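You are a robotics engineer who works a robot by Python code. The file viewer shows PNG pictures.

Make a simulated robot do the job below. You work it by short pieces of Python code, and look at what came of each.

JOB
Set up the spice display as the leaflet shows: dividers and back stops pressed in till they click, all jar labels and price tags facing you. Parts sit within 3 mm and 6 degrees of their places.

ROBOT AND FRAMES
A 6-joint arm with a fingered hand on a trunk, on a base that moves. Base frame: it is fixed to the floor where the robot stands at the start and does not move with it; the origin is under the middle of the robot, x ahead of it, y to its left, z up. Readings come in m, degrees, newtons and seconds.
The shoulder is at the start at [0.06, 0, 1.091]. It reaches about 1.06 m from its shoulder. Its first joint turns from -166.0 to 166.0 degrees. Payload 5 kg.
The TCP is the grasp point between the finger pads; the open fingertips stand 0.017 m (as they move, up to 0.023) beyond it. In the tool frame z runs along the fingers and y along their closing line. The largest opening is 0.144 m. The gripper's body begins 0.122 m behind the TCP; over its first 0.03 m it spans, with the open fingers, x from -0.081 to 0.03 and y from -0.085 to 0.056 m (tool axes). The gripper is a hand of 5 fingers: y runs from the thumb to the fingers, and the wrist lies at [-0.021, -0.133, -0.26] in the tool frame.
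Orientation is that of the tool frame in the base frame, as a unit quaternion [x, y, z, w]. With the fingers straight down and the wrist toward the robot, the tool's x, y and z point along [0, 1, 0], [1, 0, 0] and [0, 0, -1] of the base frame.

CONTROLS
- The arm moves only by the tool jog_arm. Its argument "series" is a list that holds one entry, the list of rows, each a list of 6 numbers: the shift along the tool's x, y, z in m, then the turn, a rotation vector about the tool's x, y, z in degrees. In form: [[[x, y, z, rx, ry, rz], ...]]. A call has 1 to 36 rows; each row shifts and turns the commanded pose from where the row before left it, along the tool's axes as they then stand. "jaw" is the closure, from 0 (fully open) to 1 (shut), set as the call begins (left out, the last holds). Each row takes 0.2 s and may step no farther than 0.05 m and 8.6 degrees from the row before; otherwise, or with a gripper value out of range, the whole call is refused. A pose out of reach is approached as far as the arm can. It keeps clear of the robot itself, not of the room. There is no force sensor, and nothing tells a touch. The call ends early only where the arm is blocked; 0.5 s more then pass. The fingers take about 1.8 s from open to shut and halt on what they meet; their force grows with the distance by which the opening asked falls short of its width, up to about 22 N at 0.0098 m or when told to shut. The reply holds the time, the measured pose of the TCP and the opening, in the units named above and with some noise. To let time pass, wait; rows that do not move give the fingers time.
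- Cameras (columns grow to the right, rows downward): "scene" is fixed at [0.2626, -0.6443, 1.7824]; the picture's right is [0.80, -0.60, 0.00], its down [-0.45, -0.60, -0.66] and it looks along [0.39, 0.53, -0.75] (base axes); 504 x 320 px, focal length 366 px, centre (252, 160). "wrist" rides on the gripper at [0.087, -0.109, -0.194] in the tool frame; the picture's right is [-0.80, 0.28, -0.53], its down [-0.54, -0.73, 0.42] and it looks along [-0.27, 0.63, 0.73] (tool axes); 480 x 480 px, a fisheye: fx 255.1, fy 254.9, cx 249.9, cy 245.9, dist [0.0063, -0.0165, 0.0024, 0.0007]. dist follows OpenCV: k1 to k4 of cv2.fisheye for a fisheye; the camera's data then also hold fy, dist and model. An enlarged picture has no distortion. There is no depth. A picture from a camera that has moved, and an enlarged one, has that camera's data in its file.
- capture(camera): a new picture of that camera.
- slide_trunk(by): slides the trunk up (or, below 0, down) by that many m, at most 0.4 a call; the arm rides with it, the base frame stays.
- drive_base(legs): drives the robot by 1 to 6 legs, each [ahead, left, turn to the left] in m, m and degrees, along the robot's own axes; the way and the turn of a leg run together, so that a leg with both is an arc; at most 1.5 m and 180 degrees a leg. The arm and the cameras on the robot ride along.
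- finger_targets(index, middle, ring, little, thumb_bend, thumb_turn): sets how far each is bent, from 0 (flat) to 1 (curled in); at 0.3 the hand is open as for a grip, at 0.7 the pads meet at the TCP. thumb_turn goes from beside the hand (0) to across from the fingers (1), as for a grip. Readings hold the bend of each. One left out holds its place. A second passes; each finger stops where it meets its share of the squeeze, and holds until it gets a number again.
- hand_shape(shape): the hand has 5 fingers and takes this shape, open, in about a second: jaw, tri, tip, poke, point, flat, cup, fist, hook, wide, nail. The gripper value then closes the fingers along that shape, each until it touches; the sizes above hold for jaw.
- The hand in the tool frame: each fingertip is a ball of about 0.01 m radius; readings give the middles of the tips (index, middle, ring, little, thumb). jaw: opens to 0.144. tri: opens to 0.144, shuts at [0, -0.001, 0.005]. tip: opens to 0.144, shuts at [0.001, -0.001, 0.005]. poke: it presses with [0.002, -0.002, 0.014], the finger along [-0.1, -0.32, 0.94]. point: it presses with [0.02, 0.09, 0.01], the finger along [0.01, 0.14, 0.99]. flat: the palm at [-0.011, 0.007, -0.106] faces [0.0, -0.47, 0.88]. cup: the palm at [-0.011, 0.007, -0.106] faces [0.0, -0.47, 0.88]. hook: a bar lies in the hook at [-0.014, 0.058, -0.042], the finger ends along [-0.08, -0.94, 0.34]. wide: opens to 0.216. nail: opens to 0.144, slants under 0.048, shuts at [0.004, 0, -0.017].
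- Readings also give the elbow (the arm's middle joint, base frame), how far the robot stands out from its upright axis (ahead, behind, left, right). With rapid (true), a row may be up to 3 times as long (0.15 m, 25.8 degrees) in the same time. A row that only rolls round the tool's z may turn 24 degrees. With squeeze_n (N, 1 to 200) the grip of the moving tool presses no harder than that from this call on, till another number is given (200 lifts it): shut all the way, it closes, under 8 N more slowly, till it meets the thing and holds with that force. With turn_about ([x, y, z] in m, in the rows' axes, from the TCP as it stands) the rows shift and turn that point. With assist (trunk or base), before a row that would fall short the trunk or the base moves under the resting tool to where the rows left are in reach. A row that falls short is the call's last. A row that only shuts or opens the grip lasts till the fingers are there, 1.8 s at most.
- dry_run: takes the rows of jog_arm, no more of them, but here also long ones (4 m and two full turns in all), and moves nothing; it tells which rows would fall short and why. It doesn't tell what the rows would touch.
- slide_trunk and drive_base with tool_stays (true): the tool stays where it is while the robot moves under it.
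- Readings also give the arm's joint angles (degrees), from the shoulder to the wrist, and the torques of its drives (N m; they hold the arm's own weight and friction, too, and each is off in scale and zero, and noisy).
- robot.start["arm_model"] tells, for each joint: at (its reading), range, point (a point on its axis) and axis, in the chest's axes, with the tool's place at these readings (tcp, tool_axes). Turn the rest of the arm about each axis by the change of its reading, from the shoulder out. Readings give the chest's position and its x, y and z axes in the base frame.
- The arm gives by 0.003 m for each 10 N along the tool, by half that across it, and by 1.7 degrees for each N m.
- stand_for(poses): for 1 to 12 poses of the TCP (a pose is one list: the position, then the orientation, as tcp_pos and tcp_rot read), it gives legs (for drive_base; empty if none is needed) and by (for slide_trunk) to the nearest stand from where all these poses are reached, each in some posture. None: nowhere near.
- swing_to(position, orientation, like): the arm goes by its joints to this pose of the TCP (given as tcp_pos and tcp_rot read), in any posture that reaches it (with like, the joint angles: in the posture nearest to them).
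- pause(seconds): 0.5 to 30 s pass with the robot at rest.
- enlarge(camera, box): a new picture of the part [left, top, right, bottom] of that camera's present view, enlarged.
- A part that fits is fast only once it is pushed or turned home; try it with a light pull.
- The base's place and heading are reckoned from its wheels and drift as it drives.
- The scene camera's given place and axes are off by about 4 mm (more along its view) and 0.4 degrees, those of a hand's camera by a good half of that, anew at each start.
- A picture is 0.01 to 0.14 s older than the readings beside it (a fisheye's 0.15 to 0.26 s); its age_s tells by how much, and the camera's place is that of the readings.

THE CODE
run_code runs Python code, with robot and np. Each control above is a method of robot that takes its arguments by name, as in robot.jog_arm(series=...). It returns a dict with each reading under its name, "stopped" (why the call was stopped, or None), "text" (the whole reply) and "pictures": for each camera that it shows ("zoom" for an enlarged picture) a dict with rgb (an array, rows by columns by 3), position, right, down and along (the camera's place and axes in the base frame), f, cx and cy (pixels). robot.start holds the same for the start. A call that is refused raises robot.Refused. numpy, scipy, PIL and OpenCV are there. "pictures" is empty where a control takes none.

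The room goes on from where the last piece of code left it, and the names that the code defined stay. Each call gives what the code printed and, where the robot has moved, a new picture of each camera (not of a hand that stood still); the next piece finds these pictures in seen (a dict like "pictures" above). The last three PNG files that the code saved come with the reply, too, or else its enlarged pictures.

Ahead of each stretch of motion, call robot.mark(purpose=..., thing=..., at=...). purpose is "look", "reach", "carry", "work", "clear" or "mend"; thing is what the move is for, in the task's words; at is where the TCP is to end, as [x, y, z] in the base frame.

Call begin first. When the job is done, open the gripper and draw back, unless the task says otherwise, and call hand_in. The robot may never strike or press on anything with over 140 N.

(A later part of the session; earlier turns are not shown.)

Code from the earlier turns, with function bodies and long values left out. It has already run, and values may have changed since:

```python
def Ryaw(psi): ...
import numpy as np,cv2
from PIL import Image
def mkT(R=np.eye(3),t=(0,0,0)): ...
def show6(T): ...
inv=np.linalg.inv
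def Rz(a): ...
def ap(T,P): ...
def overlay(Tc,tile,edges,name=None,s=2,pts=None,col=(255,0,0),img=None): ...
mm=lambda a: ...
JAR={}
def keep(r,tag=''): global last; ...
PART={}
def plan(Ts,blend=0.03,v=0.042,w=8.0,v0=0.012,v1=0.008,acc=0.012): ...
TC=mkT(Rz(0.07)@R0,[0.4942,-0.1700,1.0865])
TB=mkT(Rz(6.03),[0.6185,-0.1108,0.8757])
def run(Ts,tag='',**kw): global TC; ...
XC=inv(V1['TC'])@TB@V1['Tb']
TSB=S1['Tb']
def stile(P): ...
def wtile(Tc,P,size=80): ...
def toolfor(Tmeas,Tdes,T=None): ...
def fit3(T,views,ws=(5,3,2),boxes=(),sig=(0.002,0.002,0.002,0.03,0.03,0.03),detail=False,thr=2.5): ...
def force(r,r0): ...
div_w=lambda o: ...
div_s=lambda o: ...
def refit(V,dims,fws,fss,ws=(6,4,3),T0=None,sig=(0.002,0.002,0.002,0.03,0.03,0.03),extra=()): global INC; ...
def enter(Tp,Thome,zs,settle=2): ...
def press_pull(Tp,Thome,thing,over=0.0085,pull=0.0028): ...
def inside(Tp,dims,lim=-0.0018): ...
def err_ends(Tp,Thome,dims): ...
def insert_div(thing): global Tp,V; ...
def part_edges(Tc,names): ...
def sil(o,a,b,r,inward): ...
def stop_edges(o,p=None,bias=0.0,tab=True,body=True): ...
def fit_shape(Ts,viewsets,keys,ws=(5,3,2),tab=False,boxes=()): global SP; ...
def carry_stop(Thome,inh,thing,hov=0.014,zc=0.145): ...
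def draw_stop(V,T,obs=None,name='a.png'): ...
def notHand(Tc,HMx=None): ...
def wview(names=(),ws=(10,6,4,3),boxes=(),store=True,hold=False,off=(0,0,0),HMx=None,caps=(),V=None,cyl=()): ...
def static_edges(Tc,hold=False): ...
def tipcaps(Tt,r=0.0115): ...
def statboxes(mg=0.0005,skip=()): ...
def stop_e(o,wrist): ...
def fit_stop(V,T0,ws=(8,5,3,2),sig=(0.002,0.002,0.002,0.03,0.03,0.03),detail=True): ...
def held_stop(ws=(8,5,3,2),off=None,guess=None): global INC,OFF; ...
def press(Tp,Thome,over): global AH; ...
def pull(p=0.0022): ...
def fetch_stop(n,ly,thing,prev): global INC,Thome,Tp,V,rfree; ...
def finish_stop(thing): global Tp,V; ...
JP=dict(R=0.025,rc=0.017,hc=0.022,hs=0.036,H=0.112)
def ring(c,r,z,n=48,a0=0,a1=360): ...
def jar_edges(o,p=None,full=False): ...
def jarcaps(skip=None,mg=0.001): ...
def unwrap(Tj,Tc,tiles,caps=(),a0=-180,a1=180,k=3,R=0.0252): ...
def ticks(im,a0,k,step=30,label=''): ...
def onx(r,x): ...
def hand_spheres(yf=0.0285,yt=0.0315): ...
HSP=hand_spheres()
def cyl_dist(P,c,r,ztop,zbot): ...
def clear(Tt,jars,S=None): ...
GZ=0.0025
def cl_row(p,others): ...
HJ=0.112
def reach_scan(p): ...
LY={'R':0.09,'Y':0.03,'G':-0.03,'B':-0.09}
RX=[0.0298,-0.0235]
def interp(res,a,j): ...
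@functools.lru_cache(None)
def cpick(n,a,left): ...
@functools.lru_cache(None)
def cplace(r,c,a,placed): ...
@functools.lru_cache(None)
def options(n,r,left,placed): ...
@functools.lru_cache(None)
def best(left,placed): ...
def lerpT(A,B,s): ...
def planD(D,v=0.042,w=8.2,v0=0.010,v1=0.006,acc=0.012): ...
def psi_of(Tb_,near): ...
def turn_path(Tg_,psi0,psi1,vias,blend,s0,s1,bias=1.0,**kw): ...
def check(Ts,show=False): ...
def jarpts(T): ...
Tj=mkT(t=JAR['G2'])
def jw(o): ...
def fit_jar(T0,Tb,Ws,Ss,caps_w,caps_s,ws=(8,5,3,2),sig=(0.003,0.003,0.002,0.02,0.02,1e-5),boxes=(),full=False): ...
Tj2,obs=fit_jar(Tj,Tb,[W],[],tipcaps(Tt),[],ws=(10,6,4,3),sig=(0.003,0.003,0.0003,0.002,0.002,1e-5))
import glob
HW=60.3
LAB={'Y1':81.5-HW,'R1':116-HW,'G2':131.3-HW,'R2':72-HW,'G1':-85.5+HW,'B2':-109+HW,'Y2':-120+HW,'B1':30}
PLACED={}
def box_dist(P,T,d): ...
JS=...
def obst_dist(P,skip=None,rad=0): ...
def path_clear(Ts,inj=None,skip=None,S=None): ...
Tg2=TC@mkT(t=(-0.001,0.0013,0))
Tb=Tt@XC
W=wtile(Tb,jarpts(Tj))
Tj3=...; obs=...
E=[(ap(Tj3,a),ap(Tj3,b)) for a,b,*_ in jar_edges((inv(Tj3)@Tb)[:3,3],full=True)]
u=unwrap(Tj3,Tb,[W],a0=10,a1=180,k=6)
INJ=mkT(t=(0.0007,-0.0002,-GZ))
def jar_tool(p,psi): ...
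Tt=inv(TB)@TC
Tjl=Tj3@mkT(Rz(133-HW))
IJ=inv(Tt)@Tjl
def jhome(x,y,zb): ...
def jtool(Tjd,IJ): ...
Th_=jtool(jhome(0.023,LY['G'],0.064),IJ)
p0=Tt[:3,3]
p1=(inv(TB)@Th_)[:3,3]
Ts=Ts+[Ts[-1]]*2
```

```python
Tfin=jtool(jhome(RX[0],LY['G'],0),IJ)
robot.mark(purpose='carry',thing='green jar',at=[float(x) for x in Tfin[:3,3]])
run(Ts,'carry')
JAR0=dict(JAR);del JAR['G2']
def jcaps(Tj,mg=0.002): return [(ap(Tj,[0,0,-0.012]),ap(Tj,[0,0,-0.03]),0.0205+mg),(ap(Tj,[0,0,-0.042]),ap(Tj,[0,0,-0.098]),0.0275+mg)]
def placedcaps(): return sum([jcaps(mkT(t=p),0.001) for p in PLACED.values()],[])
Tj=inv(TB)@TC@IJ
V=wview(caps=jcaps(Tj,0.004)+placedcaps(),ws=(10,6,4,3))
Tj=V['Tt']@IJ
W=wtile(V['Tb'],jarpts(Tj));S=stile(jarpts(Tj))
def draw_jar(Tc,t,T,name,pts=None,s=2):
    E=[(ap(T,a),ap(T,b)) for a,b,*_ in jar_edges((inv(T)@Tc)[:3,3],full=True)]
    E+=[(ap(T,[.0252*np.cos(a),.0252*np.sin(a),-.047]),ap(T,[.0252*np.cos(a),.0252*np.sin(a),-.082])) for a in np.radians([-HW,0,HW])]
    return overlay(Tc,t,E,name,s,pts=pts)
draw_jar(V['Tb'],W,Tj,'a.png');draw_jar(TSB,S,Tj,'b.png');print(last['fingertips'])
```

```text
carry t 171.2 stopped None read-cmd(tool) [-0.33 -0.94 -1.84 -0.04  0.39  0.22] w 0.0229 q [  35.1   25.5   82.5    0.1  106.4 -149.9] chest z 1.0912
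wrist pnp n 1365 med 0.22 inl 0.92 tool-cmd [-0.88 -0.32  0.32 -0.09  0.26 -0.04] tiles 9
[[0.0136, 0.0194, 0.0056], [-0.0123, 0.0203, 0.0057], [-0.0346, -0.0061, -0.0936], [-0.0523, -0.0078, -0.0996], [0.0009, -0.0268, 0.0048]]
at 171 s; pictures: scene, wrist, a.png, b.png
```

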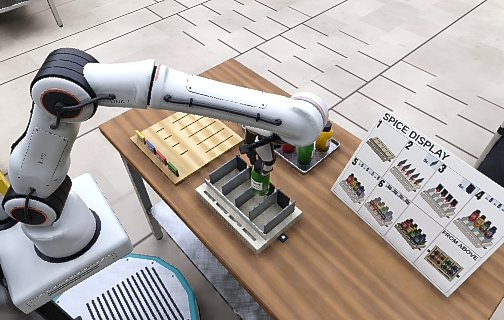

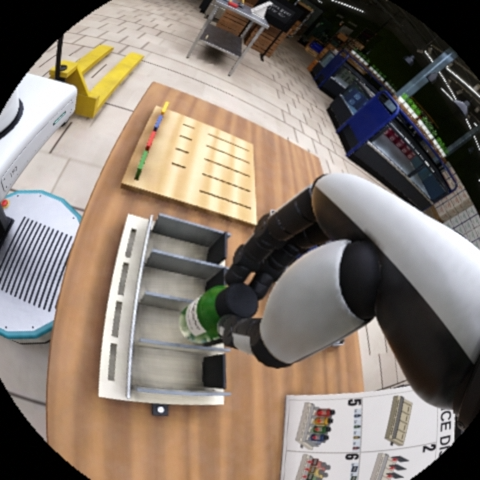

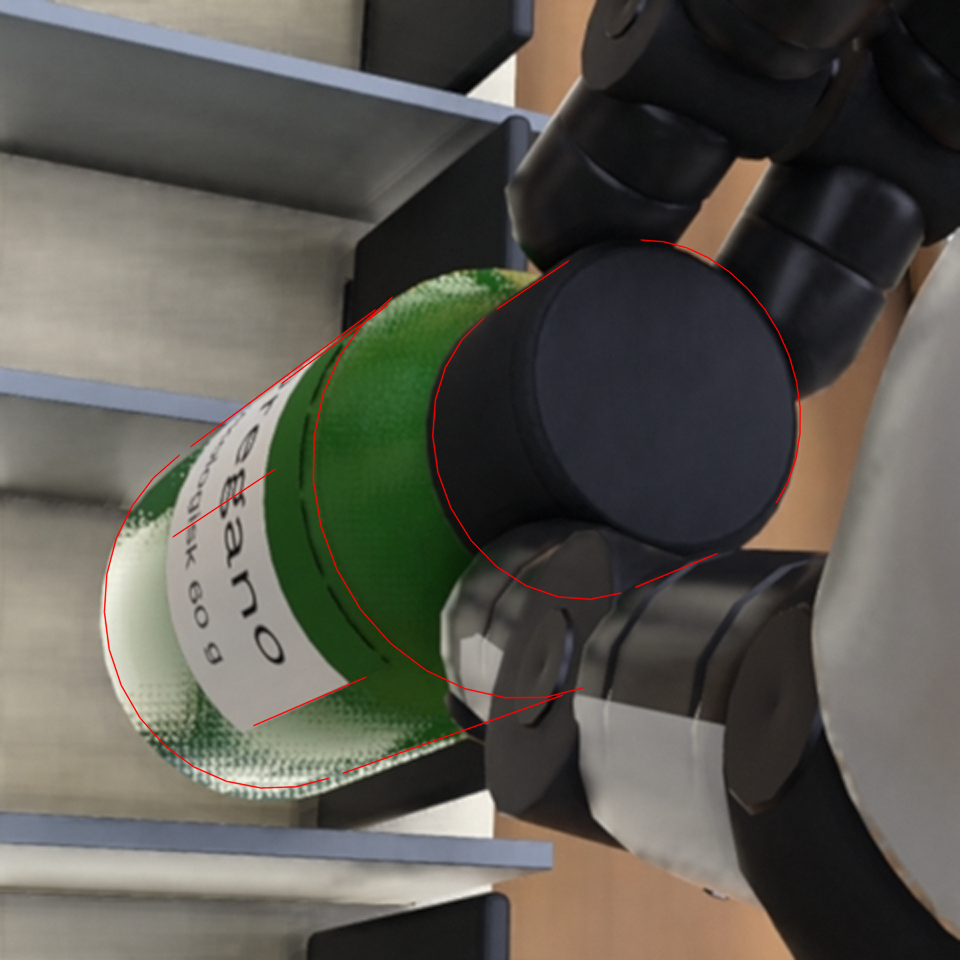

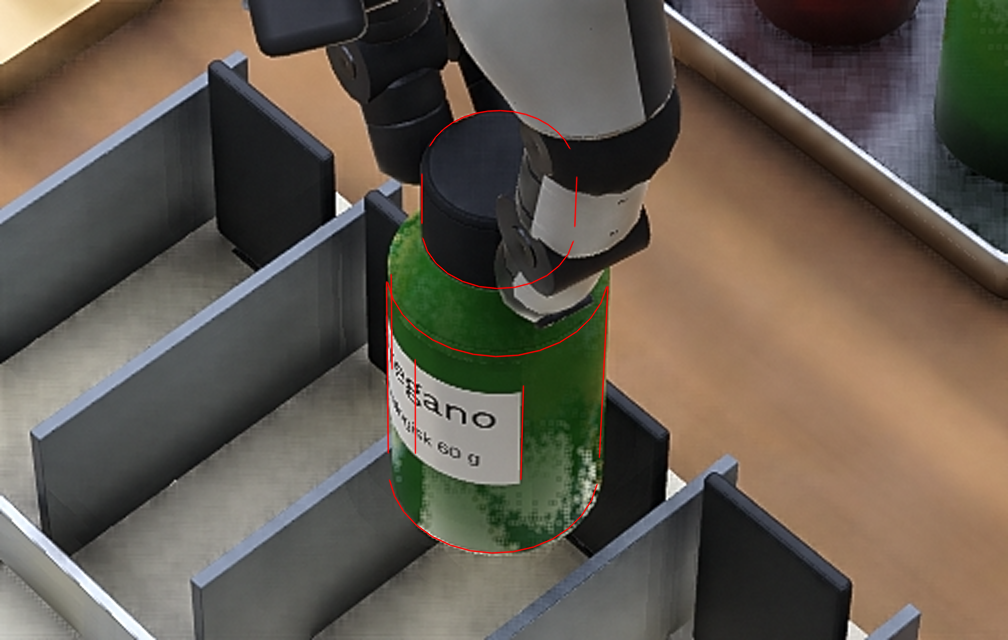

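```python
JL=dict(z0=-0.0492,z1=-0.0828,R=0.0252)
def jar_e(o,lab=True,bottom=True):
    E=jar_edges(o,full=False);az=np.degrees(np.arctan2(o[1],o[0]));p=JP
    def arc(r,z,a0,a1,step=10,pol=0,up=0):
        if a1-a0<6: return []
        P=ring((0,0),r,z,max(1,int((a1-a0)/step)),a0,a1)
        return [(a,b,(np.array([0,0,up]) if up else -np.r_[(a+b)[:2],0]/np.linalg.norm((a+b)[:2])),pol,0,1) for a,b in zip(P,P[1:])]
    E+=arc(p['rc'],-p['hc'],az-70,az+70,12,1,1)
    if bottom: E+=arc(p['R']-0.0003,-p['H']+0.0012,az-65,az+65,10)
    if lab:
        a0=max(-HW+2,az-62);a1=min(HW-2,az+62)
        E+=arc(JL['R'],JL['z0'],a0,a1,8,1,1)+arc(JL['R'],JL['z1'],a0,a1,8,1,-1)
        for s in(1,-1):
            if abs(s*HW-az)<62:
                a=np.radians(s*HW);c=np.array([np.cos(a),np.sin(a),0])*JL['R']
                E.append((c+[0,0,JL['z0']],c+[0,0,JL['z1']],s*np.array([-np.sin(a),np.cos(a),0]),1,0,1))
    return E
def fit_jar(T0,Tb,Ws,Ss,caps_w,caps_s,ws=(8,5,3,2),sig=(0.002,0.002,0.002,0.02,0.02,0.1),boxes=(),extra=(),bottom=True):
    views=[];fn=lambda o:jar_e(o,bottom=bottom)
    if Ws: views.append((Tb,Ws,caps_w,fn))
    if Ss: views.append((TSB,Ss,caps_s,fn))
    views+=[(a,b,c,fn) for a,b,c in extra]
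    T,obs=fit3(T0,views,ws=ws,sig=sig,boxes=boxes)
    return T,obs
def pr_jar(T,tag=''):
    print(tag,'top',mm(T[:3,3]),'bottom',mm(ap(T,[0,0,-HJ])),'label az %.1f'%(np.degrees(np.arctan2(T[1,0],T[0,0]))%360),'tilt %.2f'%np.degrees(np.arccos(min(1,T[2,2]))))
def draw_jar(Tc,t,T,name,pts=None,s=2):
    E=[(ap(T,a),ap(T,b)) for a,b,*_ in jar_e((inv(T)@Tc)[:3,3])]
    return overlay(Tc,t,E,name,s,pts=pts)
pr_jar(Tj,'pred')
cp=tipcaps(V['Tt'])
Tm,obs=fit_jar(Tj,V['Tb'],[W],[S],cp,cp,boxes=statboxes());pr_jar(Tm,'both')
draw_jar(V['Tb'],W,Tm,'a.png',obs[0]['m']);draw_jar(TSB,S,Tm,'b.png',obs[1]['m'])
pr_jar(fit_jar(Tj,V['Tb'],[W],[],cp,cp,boxes=statboxes())[0],'wrist');pr_jar(fit_jar(Tj,V['Tb'],[],[S],cp,cp,boxes=statboxes())[0],'scene')
```

```text
pred top [ 23.7 -30.6 175.7] bottom [ 23.3 -30.3  63.7] label az 180.0 tilt 0.27
both top [ 22.2 -31.5 177.2] bottom [ 22.8 -32.1  65.2] label az 178.1 tilt 0.44
wrist top [ 23.1 -30.6 175.4] bottom [ 23.2 -32.   63.4] label az 178.1 tilt 0.71
scene top [ 23.1 -30.6 176.1] bottom [ 23.4 -31.4  64.1] label az 178.3 tilt 0.44
at 171 s; pictures: a.png, b.png
```

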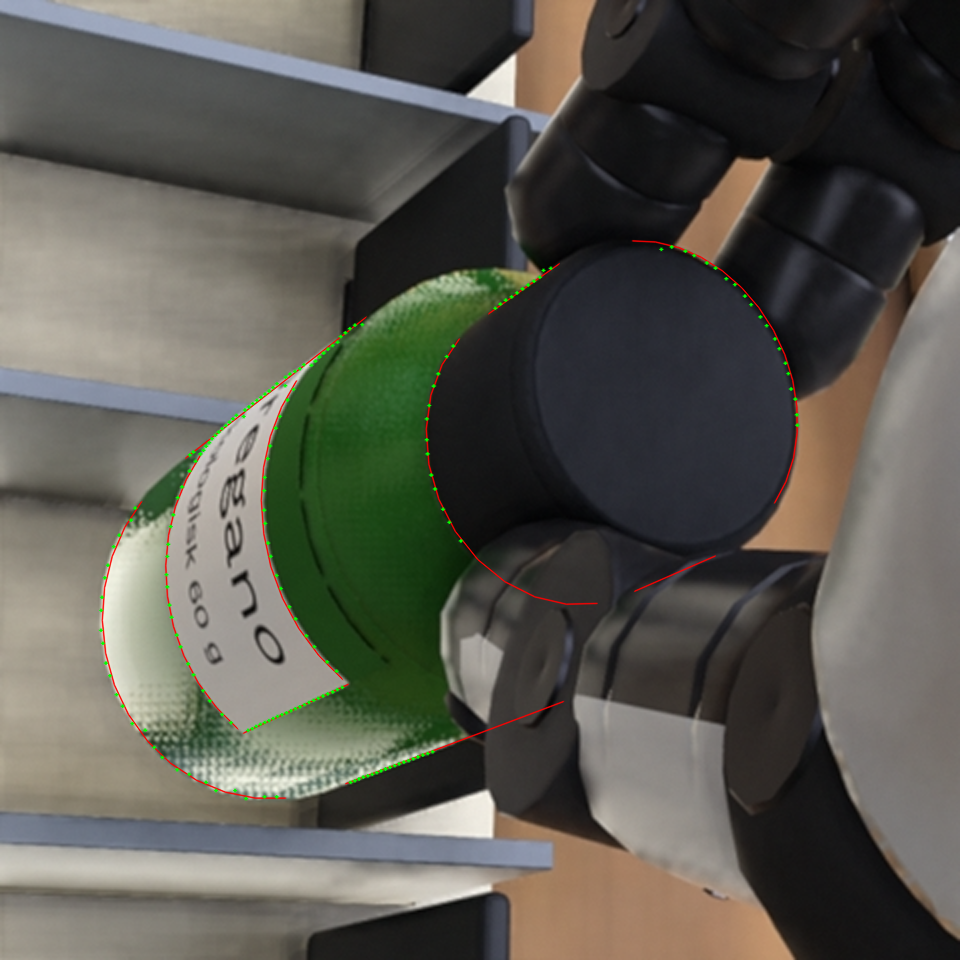

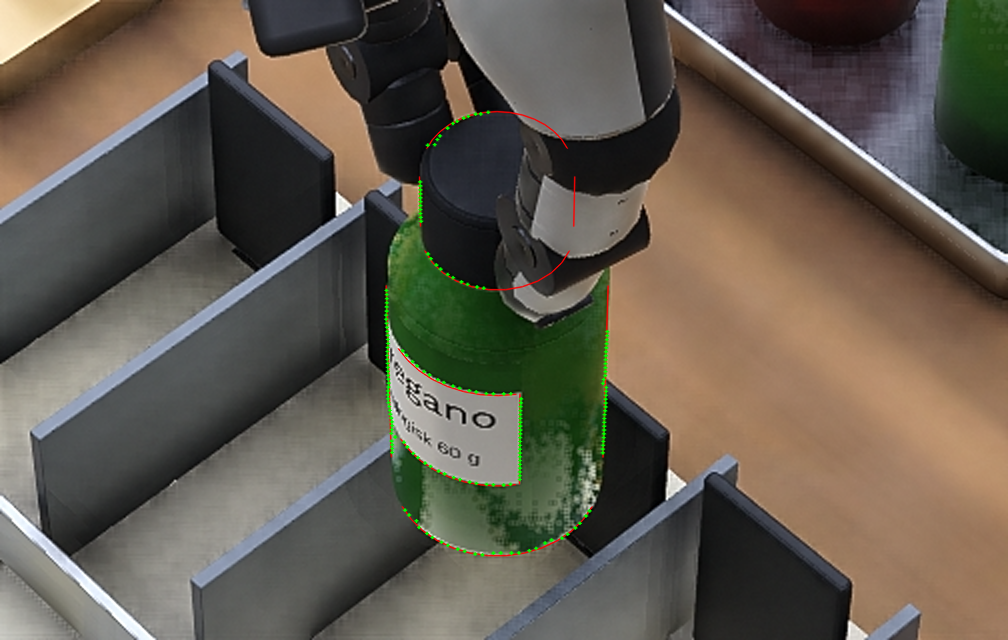

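```python
SIGJ=(0.002,0.002,0.0004,0.02,0.02,0.1)
Tm,obs=fit_jar(Tj,V['Tb'],[W],[S],cp,cp,boxes=statboxes(),sig=(0.002,0.002,0.0001,0.02,0.02,0.1));pr_jar(Tm,'both')
rfree=last
def down_path(Tm,x,y,zb=-0.001,xin=None):
    b=ap(Tm,[0,0,-HJ]);xin=b[0] if xin is None else xin
    A=toolfor(Tm,jhome(xin,y,min(b[2]-0.006,0.056)));B_=toolfor(Tm,jhome(x,y,0.012));C=toolfor(Tm,jhome(x,y,zb))
    Ts=plan([TC,A,B_,C],blend=0.004,v=0.02,v0=0.006,v1=0.003,acc=0.006)
    return Ts+[Ts[-1]]*2
IJm=inv(inv(TB)@TC)@Tm
Ts=down_path(Tm,RX[0],LY['G'],xin=0.024);path_clear(Ts,IJm);assert check(Ts)
print([mm(ap(inv(TB)@T@IJm,[0,0,-HJ])).tolist() for T in Ts])
run(Ts,'down');print('force',force(last,rfree))
Tj=inv(TB)@TC@IJm
V=wview(caps=jcaps(Tj,0.004)+placedcaps(),ws=(10,6,4,3))
W=wtile(V['Tb'],jarpts(Tj));S=stile(jarpts(Tj));cp=tipcaps(V['Tt'])
Tm2,obs=fit_jar(V['Tt']@IJm,V['Tb'],[W],[S],cp,cp,boxes=statboxes(),sig=(0.002,0.002,0.001,0.02,0.02,0.1));pr_jar(V['Tt']@IJm,'pred');pr_jar(Tm2,'both')
draw_jar(V['Tb'],W,Tm2,'a.png',obs[0]['m']);draw_jar(TSB,S,Tm2,'b.png',obs[1]['m'])
```

```text
both top [ 22.9 -30.7 175.8] bottom [ 23.  -31.9  63.8] label az 178.3 tilt 0.61
 jar  7D4 3D3 3D3 3D3 2S3 1S3 1S3 1S3 1S3 1S3
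 hand 84S3 75S3 63S3 51S3 41S3 33S3 27S3 24S3 24S3 24S3
rows 10 end [  35.   30.   85.    4.   99. -152.] max step [0. 1. 1. 1. 2. 1.] min|j5| 99.0 elbow 82.0 85.0 err 0.0
every row is in reach
[[23.7, -30.6, 58.4], [24.8, -30.0, 49.7], [26.4, -30.0, 37.8], [28.0, -30.0, 25.4], [29.4, -30.0, 15.3], [29.8, -30.0, 7.5], [29.8, -30.0, 2.1], [29.8, -30.0, -1.0], [29.8, -30.0, -1.0], [29.8, -30.0, -1.0]]
down t 173.3 stopped None read-cmd(tool) [-0.29 -0.04 -1.7   0.12 -0.07  0.06] w 0.0231 q [  34.6   30.    85.2    3.8   99.5 -151.8] chest z 1.0913
force [-0.6 -0.4 -3. ]
wrist pnp n 1507 med 0.24 inl 0.9 tool-cmd [-0.88 -0.11 -0.8   0.06 -0.13 -0.12] tiles 13
pred top [ 30.6 -30.4 111.8] bottom [ 30.8 -30.6  -0.2] label az 180.1 tilt 0.14
both top [ 29.8 -30.  112.5] bottom [ 30.5 -30.3   0.5] label az 179.6 tilt 0.36
at 173 s; pictures: scene, wrist, a.png, b.png
```

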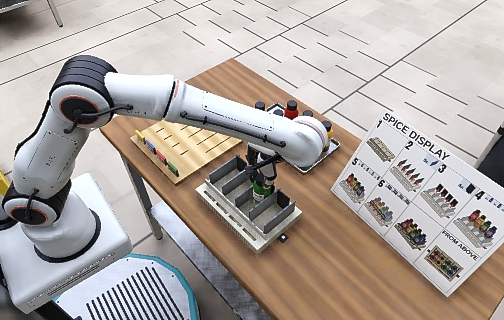

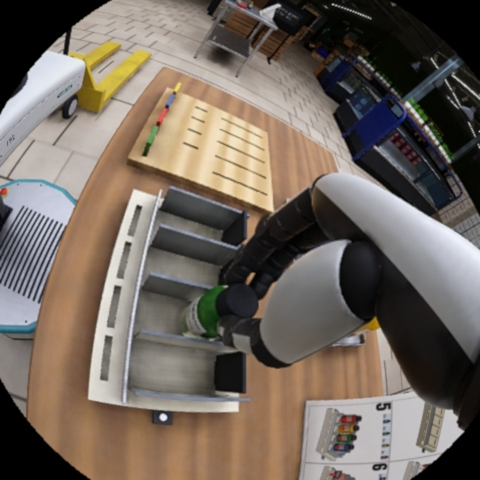

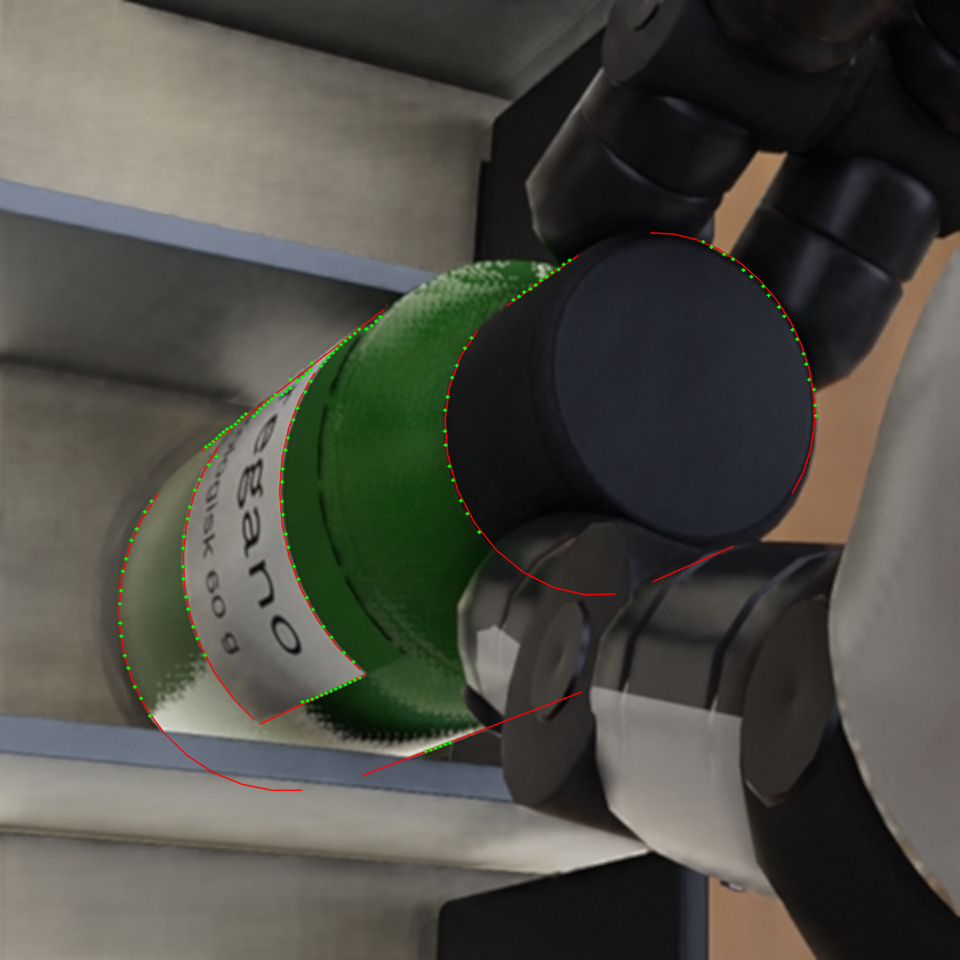

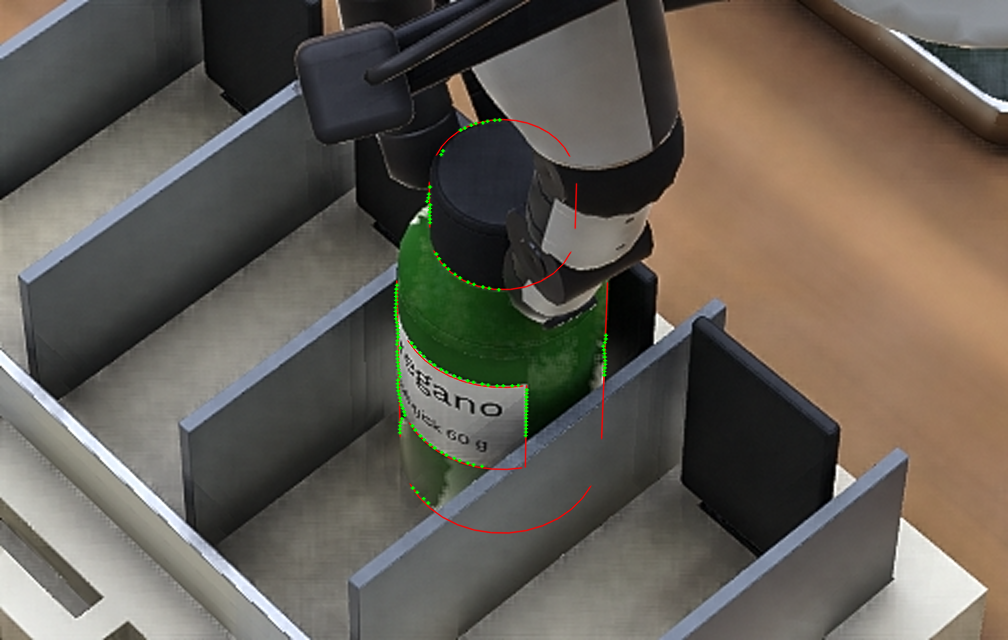

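```python
PLACED['Gb']=np.array([0.0302,-0.0302,0.112])
def plan_pick(name,psi0,psi1,zc=0.142,s0=0.02,s1=0.025,bias=1.0):
    Tg_=jar_tool(JAR[name],psi1);p0=(inv(TB)@TC)[:3,3];p1=(inv(TB)@Tg_)[:3,3]
    Ts=turn_path(Tg_,psi0,psi1,[np.r_[p0[:2],zc+0.012],np.r_[p1[:2],zc]],[(0.02,0.04),(0.04,0.028)],s0,s1,bias=bias)
    return Tg_,Ts+[Ts[-1]]*2
Tg_,Ts=plan_pick('R2',70,35)
HO=hand_spheres(0.0305,0.0325)
ok=check(Ts,True);path_clear(Ts,None,'R2',HO)
```

```text
rows 18 end [  8.  53.  51.  16.  64. -80.] max step [3. 4. 6. 3. 4. 8.] min|j5| 64.0 elbow 47.0 85.0 err 0.0
every row is in reach
[([31.0, -29.0, 119.0], 71), ([31.0, -29.0, 137.0], 70), ([48.0, -20.0, 151.0], 68), ([76.0, -4.0, 152.0], 65), ([110.0, 16.0, 151.0], 61), ([144.0, 35.0, 150.0], 58), ([179.0, 55.0, 148.0], 54), ([213.0, 75.0, 147.0], 51), ([248.0, 94.0, 146.0], 47), ([281.0, 113.0, 144.0], 44), ([310.0, 130.0, 143.0], 41), ([334.0, 144.0, 138.0], 38), ([345.0, 150.0, 120.0], 36), ([346.0, 150.0, 103.0], 35), ([346.0, 150.0, 91.0], 35), ([346.0, 150.0, 84.0], 35), ([346.0, 150.0, 84.0], 35), ([346.0, 150.0, 84.0], 35)]
 hand 3pGb 5pGb 15pGb 24pGb 32pGb 59pGb 58R1 45R1 44R1 42B1 42R1 41B1 29B1 19B1 16B1 14B1 14B1 14B1
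at 173 s; pictures: scene, wrist
```

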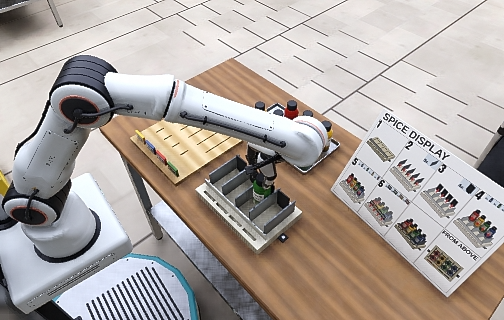

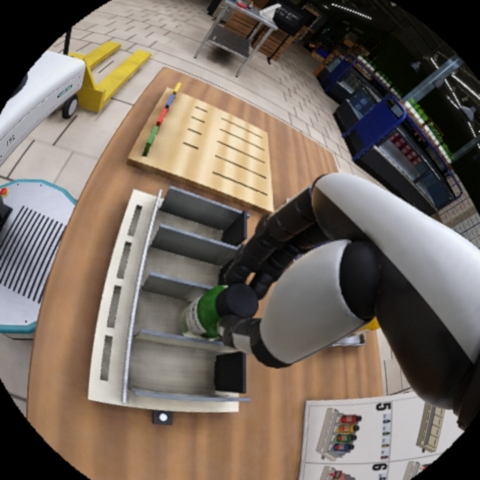

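```python
def release_and_go(prev,thing,Tg_,Ts,jaw0=0.73,jaw1=0.71):
    robot.mark(purpose='clear',thing=prev,at=[float(x) for x in Ts[2][:3,3]])
    run([TC],'open',jaw=jaw0)
    print('  released: width',last['width'],last['fingertips'])
    robot.mark(purpose='reach',thing=thing,at=[float(x) for x in Tg_[:3,3]])
    run(Ts,'reach',**({} if jaw1 is None else dict(jaw=jaw1)))
def look_pick(name,lab=None):
    Tt=inv(TB)@TC;Tb=Tt@XC;Tj=mkT(Rz(LAB[name] if lab is None else lab),JAR[name])
    W=wtile(Tb,jarpts(Tj));cp=tipcaps(Tt)+jarcaps(name)
    T,obs=fit_jar(Tj,Tb,[W],[],cp,cp,ws=(10,6,4,3),sig=(0.003,0.003,0.0001,0.002,0.002,0.05))
    pr_jar(T,name);print('  in tool',mm((inv(Tt)@T)[:3,3]))
    draw_jar(Tb,W,T,'a.png',obs[0]['m']);return T
release_and_go('green jar','red jar',Tg_,Ts,0.72,None)
Tjp=look_pick('R2')
S=stile(jarpts(mkT(t=PLACED['Gb'])));Tq,obs=fit_jar(mkT(Rz(180),PLACED['Gb']),None,[],[S],[],[],boxes=statboxes(),sig=(0.002,0.002,0.0001,0.002,0.002,0.1));pr_jar(Tq,'placed');draw_jar(TSB,S,Tq,'b.png',obs[0]['m'])
```

```text
open t 174.8 stopped None read-cmd(tool) [-0.29 -0.04 -1.5   0.12 -0.07 -0.05] w 0.0422 q [  34.6   30.1   85.3    3.8   99.3 -151.8] chest z 1.0912
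  released: width 0.0422 [[0.0117, 0.0293, 0.0056], [-0.0127, 0.03, 0.0065], [-0.0352, -0.0096, -0.0799], [-0.0516, -0.0112, -0.0889], [0.0009, -0.0322, 0.0039]]
reach t 178.5 stopped None read-cmd(tool) [-0.75 -2.09  0.05  0.05  0.07 -0.11] w 0.0415 q [  7.7  52.6  51.3  16.2  64.3 -80.8] chest z 1.0902
R2 top [346.  150.2  86.5] bottom [346.1 149.8 -25.5] label az 12.0 tilt 0.23
  in tool [-0.2  0.1 -2.5]
placed top [ 30.4 -30.  112. ] bottom [ 30.5 -29.9   0. ] label az 179.5 tilt 0.09
at 179 s; pictures: scene, wrist, a.png, b.png
```

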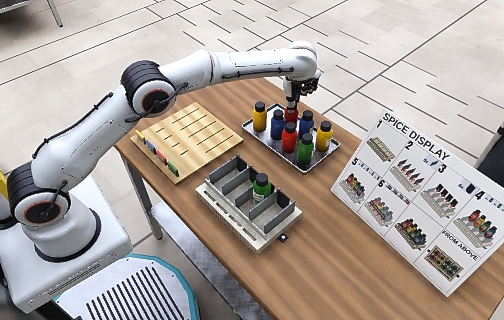

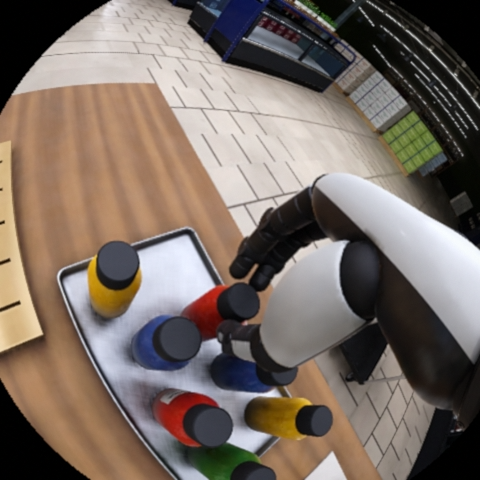

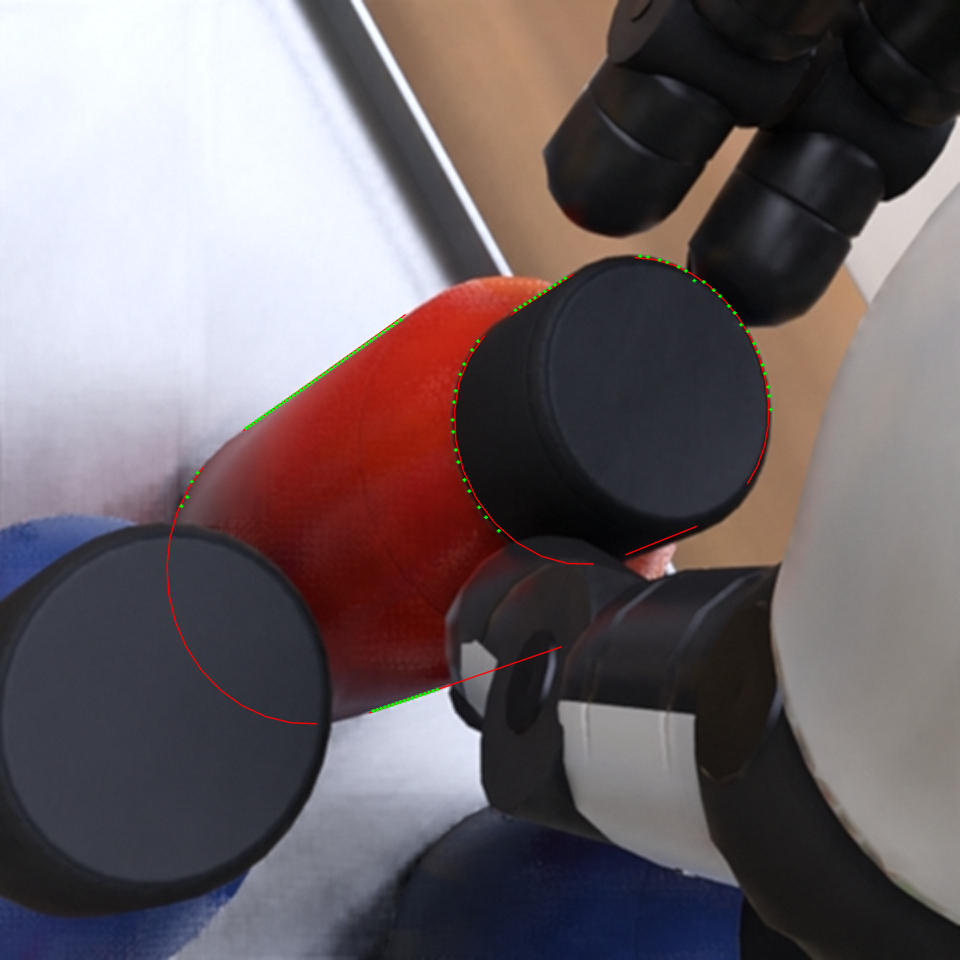

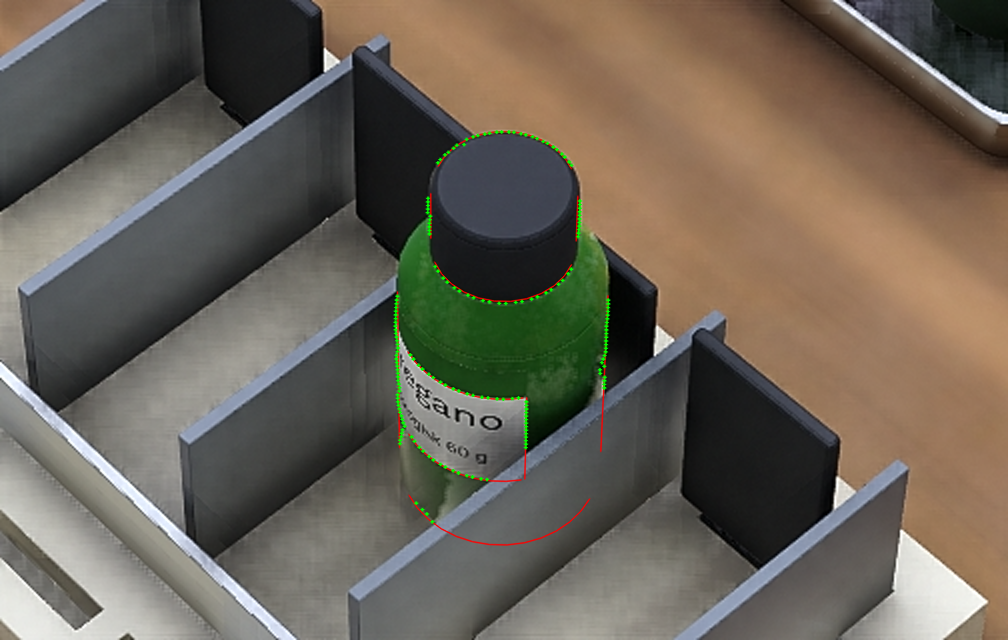

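```python
def grip_jar(name,Tjp):
    global IJ
    run([TC,TC,TC],'close',jaw=1.0);print('  ',last['fingertips'])
    Tt=inv(TB)@TC;Tb=Tt@XC
    W=wtile(Tb,jarpts(Tjp));cp=tipcaps(Tt)+jarcaps(name)
    T,obs=fit_jar(Tjp,Tb,[W],[],cp,cp,ws=(8,5,3),sig=(0.002,0.002,0.0001,0.02,0.02,0.05))
    pr_jar(T,'gripped');IJ=inv(Tt)@T;print('  in tool',mm(IJ[:3,3]));draw_jar(Tb,W,T,'a.png',obs[0]['m']);return T
def plan_carry(name,x,y,zb,psi0,psi1,zc0=0.228,zc1=0.212,s0=0.025,s1=0.035,bias=1.0,bl=(0.045,0.02)):
    Th_=jtool(jhome(x,y,zb),IJ);p0=(inv(TB)@TC)[:3,3];p1=(inv(TB)@Th_)[:3,3]
    Ts=turn_path(Th_,psi0,psi1,[np.r_[p0[:2],zc0],np.r_[p1[:2],zc1]],[(0.025,0.03),bl],s0,s1,bias=bias)
    Ts=Ts+[Ts[-1]]*2;ok=check(Ts,True);path_clear(Ts,IJ,name);return Ts,ok
T=grip_jar('R2',Tjp)
Ts,ok=plan_carry('R2',0.023,LY['R'],0.064,35,-157,bias=1.1)
```

```text
close t 180.0 stopped None read-cmd(tool) [-0.83 -2.16  0.05  0.05  0.07 -0.11] w 0.0265 q [  7.7  52.6  51.4  16.3  64.2 -80.9] chest z 1.0901
   [[0.0125, 0.0218, 0.0051], [-0.0134, 0.0208, 0.0048], [-0.0354, -0.0104, -0.0865], [-0.0512, -0.0098, -0.0949], [0.0006, -0.0255, 0.0035]]
gripped top [346.8 151.4  86.5] bottom [346.1 150.1 -25.5] label az 12.1 tilt 0.73
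  in tool [ 0.3  1.4 -2.5]
rows 32 end [ -0.  25.  83. -66. 132. 104.] max step [ 2.  3.  3.  9.  6. 14.] min|j5| 51.0 elbow 50.0 83.0 err 0.0
every row is in reach
[([346.0, 150.0, 95.0], 35), ([346.0, 150.0, 112.0], 33), ([346.0, 150.0, 124.0], 27), ([346.0, 150.0, 138.0], 21), ([346.0, 150.0, 154.0], 13), ([346.0, 150.0, 171.0], 5), ([346.0, 150.0, 187.0], -3), ([346.0, 150.0, 204.0], -11), ([341.0, 149.0, 219.0], -19), ([326.0, 147.0, 226.0], -27), ([310.0, 144.0, 226.0], -35), ([293.0, 141.0, 225.0], -43), ([276.0, 138.0, 224.0], -51), ([260.0, 134.0, 224.0], -59), ([243.0, 131.0, 223.0], -67), ([226.0, 128.0, 222.0], -75), ([208.0, 125.0, 221.0], -83), ([191.0, 122.0, 220.0], -91), ([173.0, 118.0, 219.0], -99), ([156.0, 115.0, 218.0], -107), ([137.0, 112.0, 218.0], -115), ([119.0, 108.0, 217.0], -122), ([100.0, 105.0, 216.0], -130), ([81.0, 101.0, 215.0], -138), ([64.0, 98.0, 214.0], -145), ([49.0, 95.0, 212.0], -151), ([34.0, 93.0, 207.0], -156), ([24.0, 91.0, 193.0], -157), ([24.0, 91.0, 180.0], -157), ([24.0, 91.0, 174.0], -157), ([24.0, 91.0, 174.0], -157), ([24.0, 91.0, 174.0], -157)]
 jar  19B1 19B1 19B1 19B1 19B1 19B1 21B1 27B1 29B1 31B1 30B1 29B1 28B1 28B1 27B1 27B1 33B1 41R1 51R1 64R1 65S1 51S1 40S1 37S1 36S1 34S1 29S1 17S1 8S1 8S1 8S1 8S1
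 hand 15B1 19B1 26B1 34B1 46B1 60B1 76B1 92B1 108B1 120B1 124B1 123B1 122B1 122B1 121R1 120R1 121R1 122R1 127R1 135R1 143S1 136S1 130pGb 123pGb 119pGb 116pGb 113pGb 104pGb 96S1 89S1 89S1 89S1
at 180 s; pictures: scene, wrist, a.png
```

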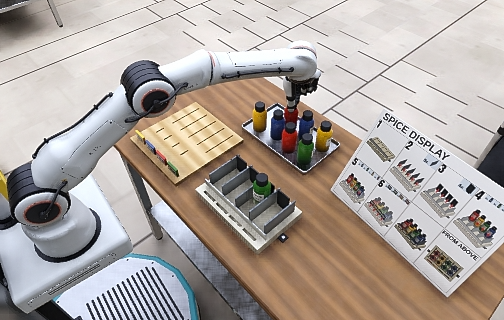

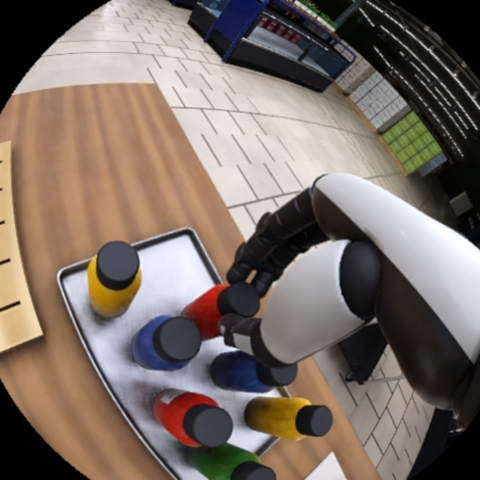

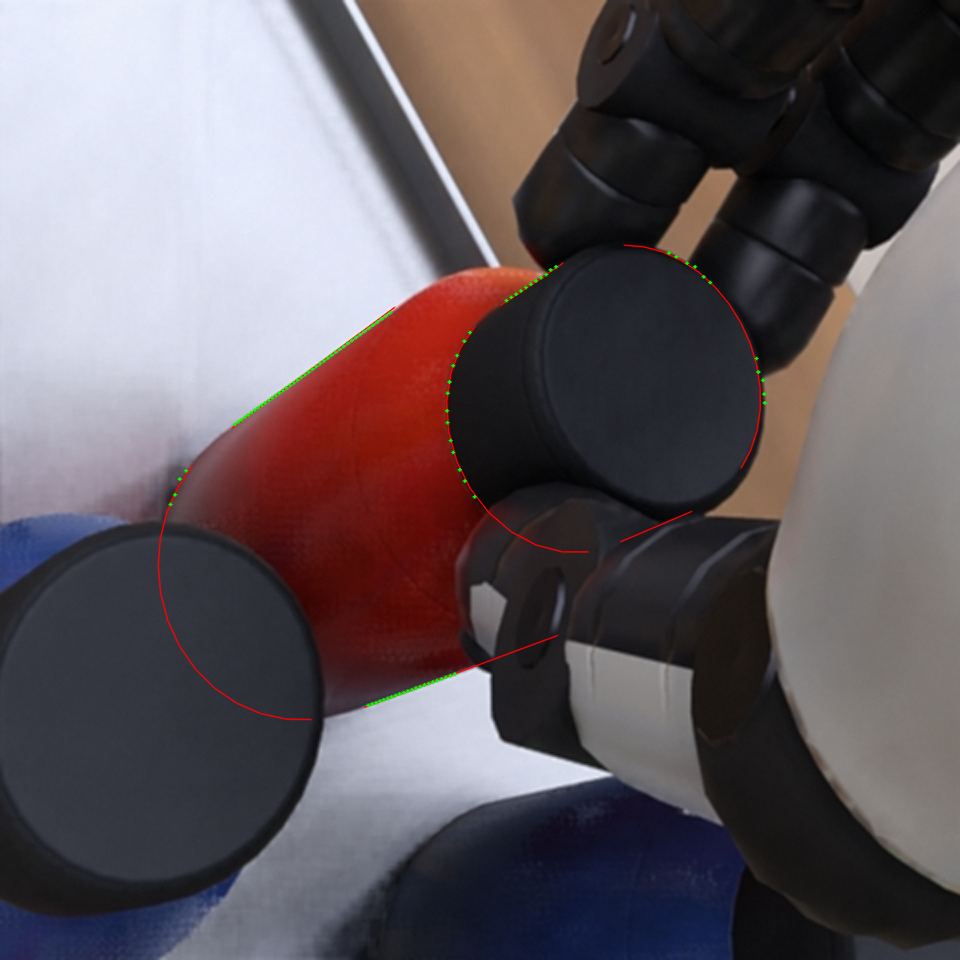

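```python
def measure_held(IJ,tag='hover',zs=0.0004,ws=(8,5,3,2),names=('a.png','b.png')):
    Tj=inv(TB)@TC@IJ
    V=wview(caps=jcaps(Tj,0.004)+placedcaps()+jarcaps(),ws=(10,6,4,3))
    Tj=V['Tt']@IJ;W=wtile(V['Tb'],jarpts(Tj));S=stile(jarpts(Tj));cp=tipcaps(V['Tt'])+placedcaps()
    Tm,obs=fit_jar(Tj,V['Tb'],[W],[S],cp,cp,boxes=statboxes(),sig=(0.002,0.002,zs,0.02,0.02,0.1),ws=ws);pr_jar(Tj,'pred');pr_jar(Tm,tag)
    draw_jar(V['Tb'],W,Tm,names[0],obs[0]['m']);draw_jar(TSB,S,Tm,names[1],obs[1]['m']);V.update(W=W,S=S,Tm=Tm);return Tm,V
def carry_jar(name,thing,x,y,Ts):
    global rfree
    robot.mark(purpose='carry',thing=thing,at=[float(v) for v in jtool(jhome(x,y,0),IJ)[:3,3]])
    run(Ts,'carry');rfree=last;del JAR[name];print('  ',last['fingertips'])
    return measure_held(IJ)
Tm,V=carry_jar('R2','red jar',RX[0],LY['R'],Ts)
```

```text
carry t 186.6 stopped None read-cmd(tool) [ 1.3   1.6  -0.26  0.06  0.03 -0.12] w 0.026 q [ -0.1  25.   83.5 -66.5 132.3 103.5] chest z 1.0914
   [[0.0118, 0.0219, 0.0055], [-0.0134, 0.0208, 0.0048], [-0.0354, -0.0061, -0.094], [-0.0532, -0.0071, -0.0995], [0.0006, -0.0255, 0.0035]]
wrist pnp n 1010 med 0.28 inl 0.91 tool-cmd [ 0.08 -0.7  -0.05 -0.06 -0.03 -0.18] tiles 7
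pred top [ 23.7  90.2 176. ] bottom [23.6 90.2 64. ] label az 180.2 tilt 0.07
hover top [ 24.6  90.2 176.7] bottom [24.3 91.4 64.8] label az 178.0 tilt 0.63
at 187 s; pictures: scene, wrist, a.png, b.png
```

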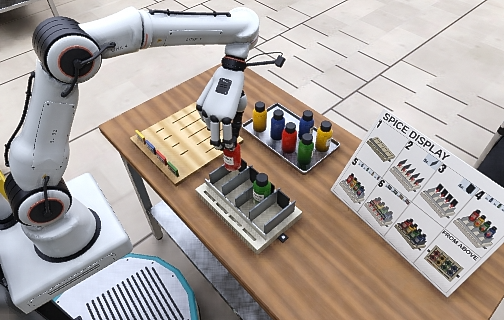

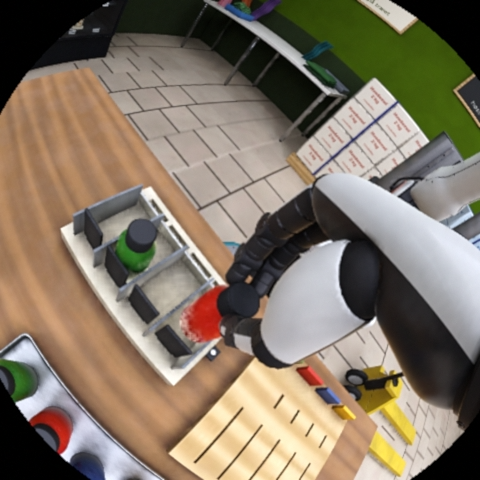

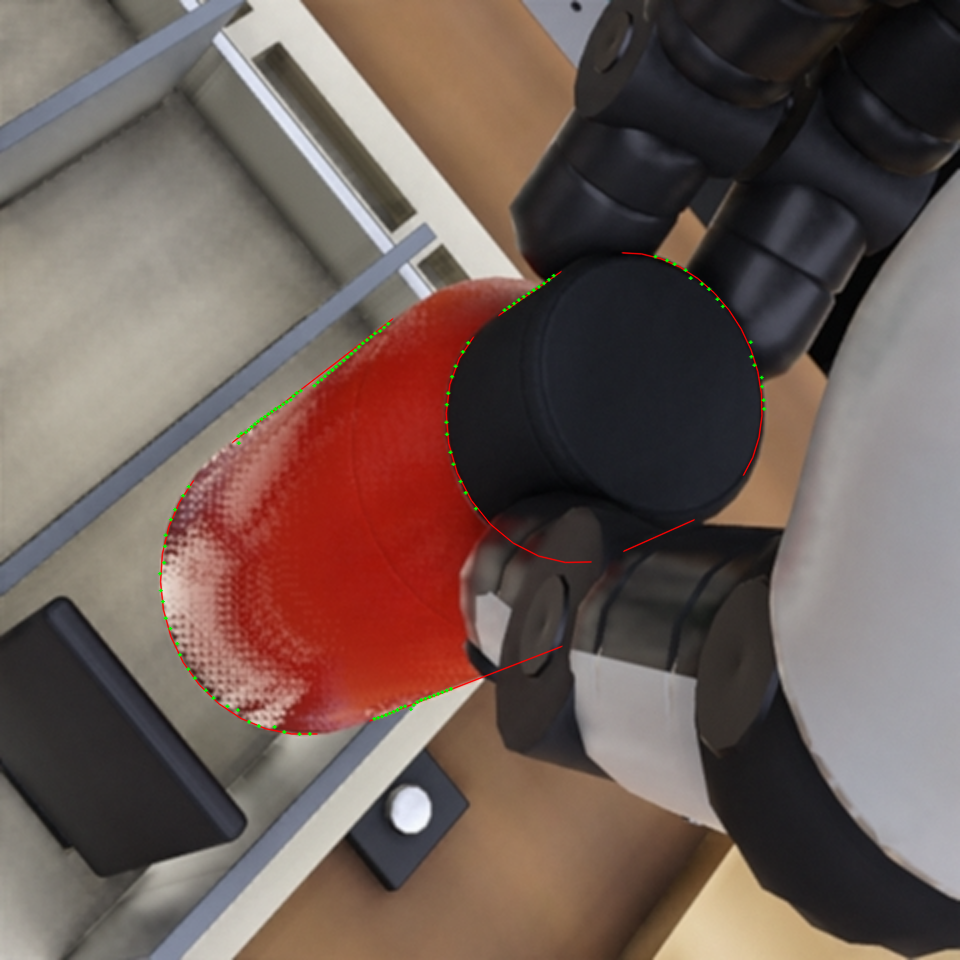

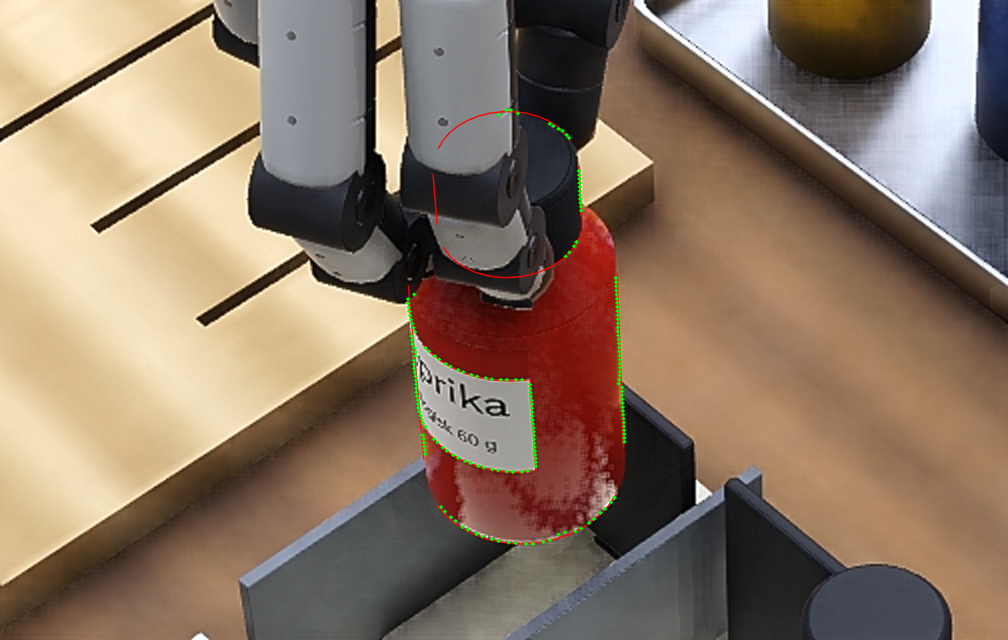

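```python
def set_jar(Tm,x,y,xin=None,zb=-0.0006,skip=None):
    global IJm
    IJm=inv(inv(TB)@TC)@Tm
    Ts=down_path(Tm,x,y,zb=zb,xin=xin);path_clear(Ts,IJm);assert check(Ts)
    run(Ts,'down');print('force',force(last,rfree))
    Tp=inv(TB)@TC@IJm
    IJv=inv(V['Tt'])@Tm
    return measure_held(IJv,'down',0.001)
Tm2,V2=set_jar(Tm,RX[0],LY['R'],0.025)
```

```text
jar  6S1 3D1 3D1 3D1 2S1 1S1 1S1 1S1 1S1 1S1
 hand 83S1 75S1 63S1 50S1 40S1 32S1 26S1 23S1 23S1 23S1
rows 10 end [ -1.  29.  87. -59. 119. 113.] max step [0. 1. 1. 1. 2. 2.] min|j5| 119.0 elbow 84.0 87.0 err 0.0
every row is in reach
down t 188.7 stopped None read-cmd(tool) [-0.35 -0.11 -2.64  0.01  0.03  0.17] w 0.0261 q [ -0.8  28.4  87.9 -59.2 119.4 113.1] chest z 1.0914
force [-1.9  0.4 -0.7]
wrist pnp n 899 med 0.25 inl 0.91 tool-cmd [-0.41 -0.88 -0.73 -0.08 -0.01  0.04] tiles 10
pred top [ 29.8  90.5 112.1] bottom [29.7 90.5  0.1] label az 179.8 tilt 0.02
down top [ 30.1  90.4 112.4] bottom [29.4 90.4  0.4] label az 179.5 tilt 0.35
at 189 s; pictures: scene, wrist, a.png, b.png
```

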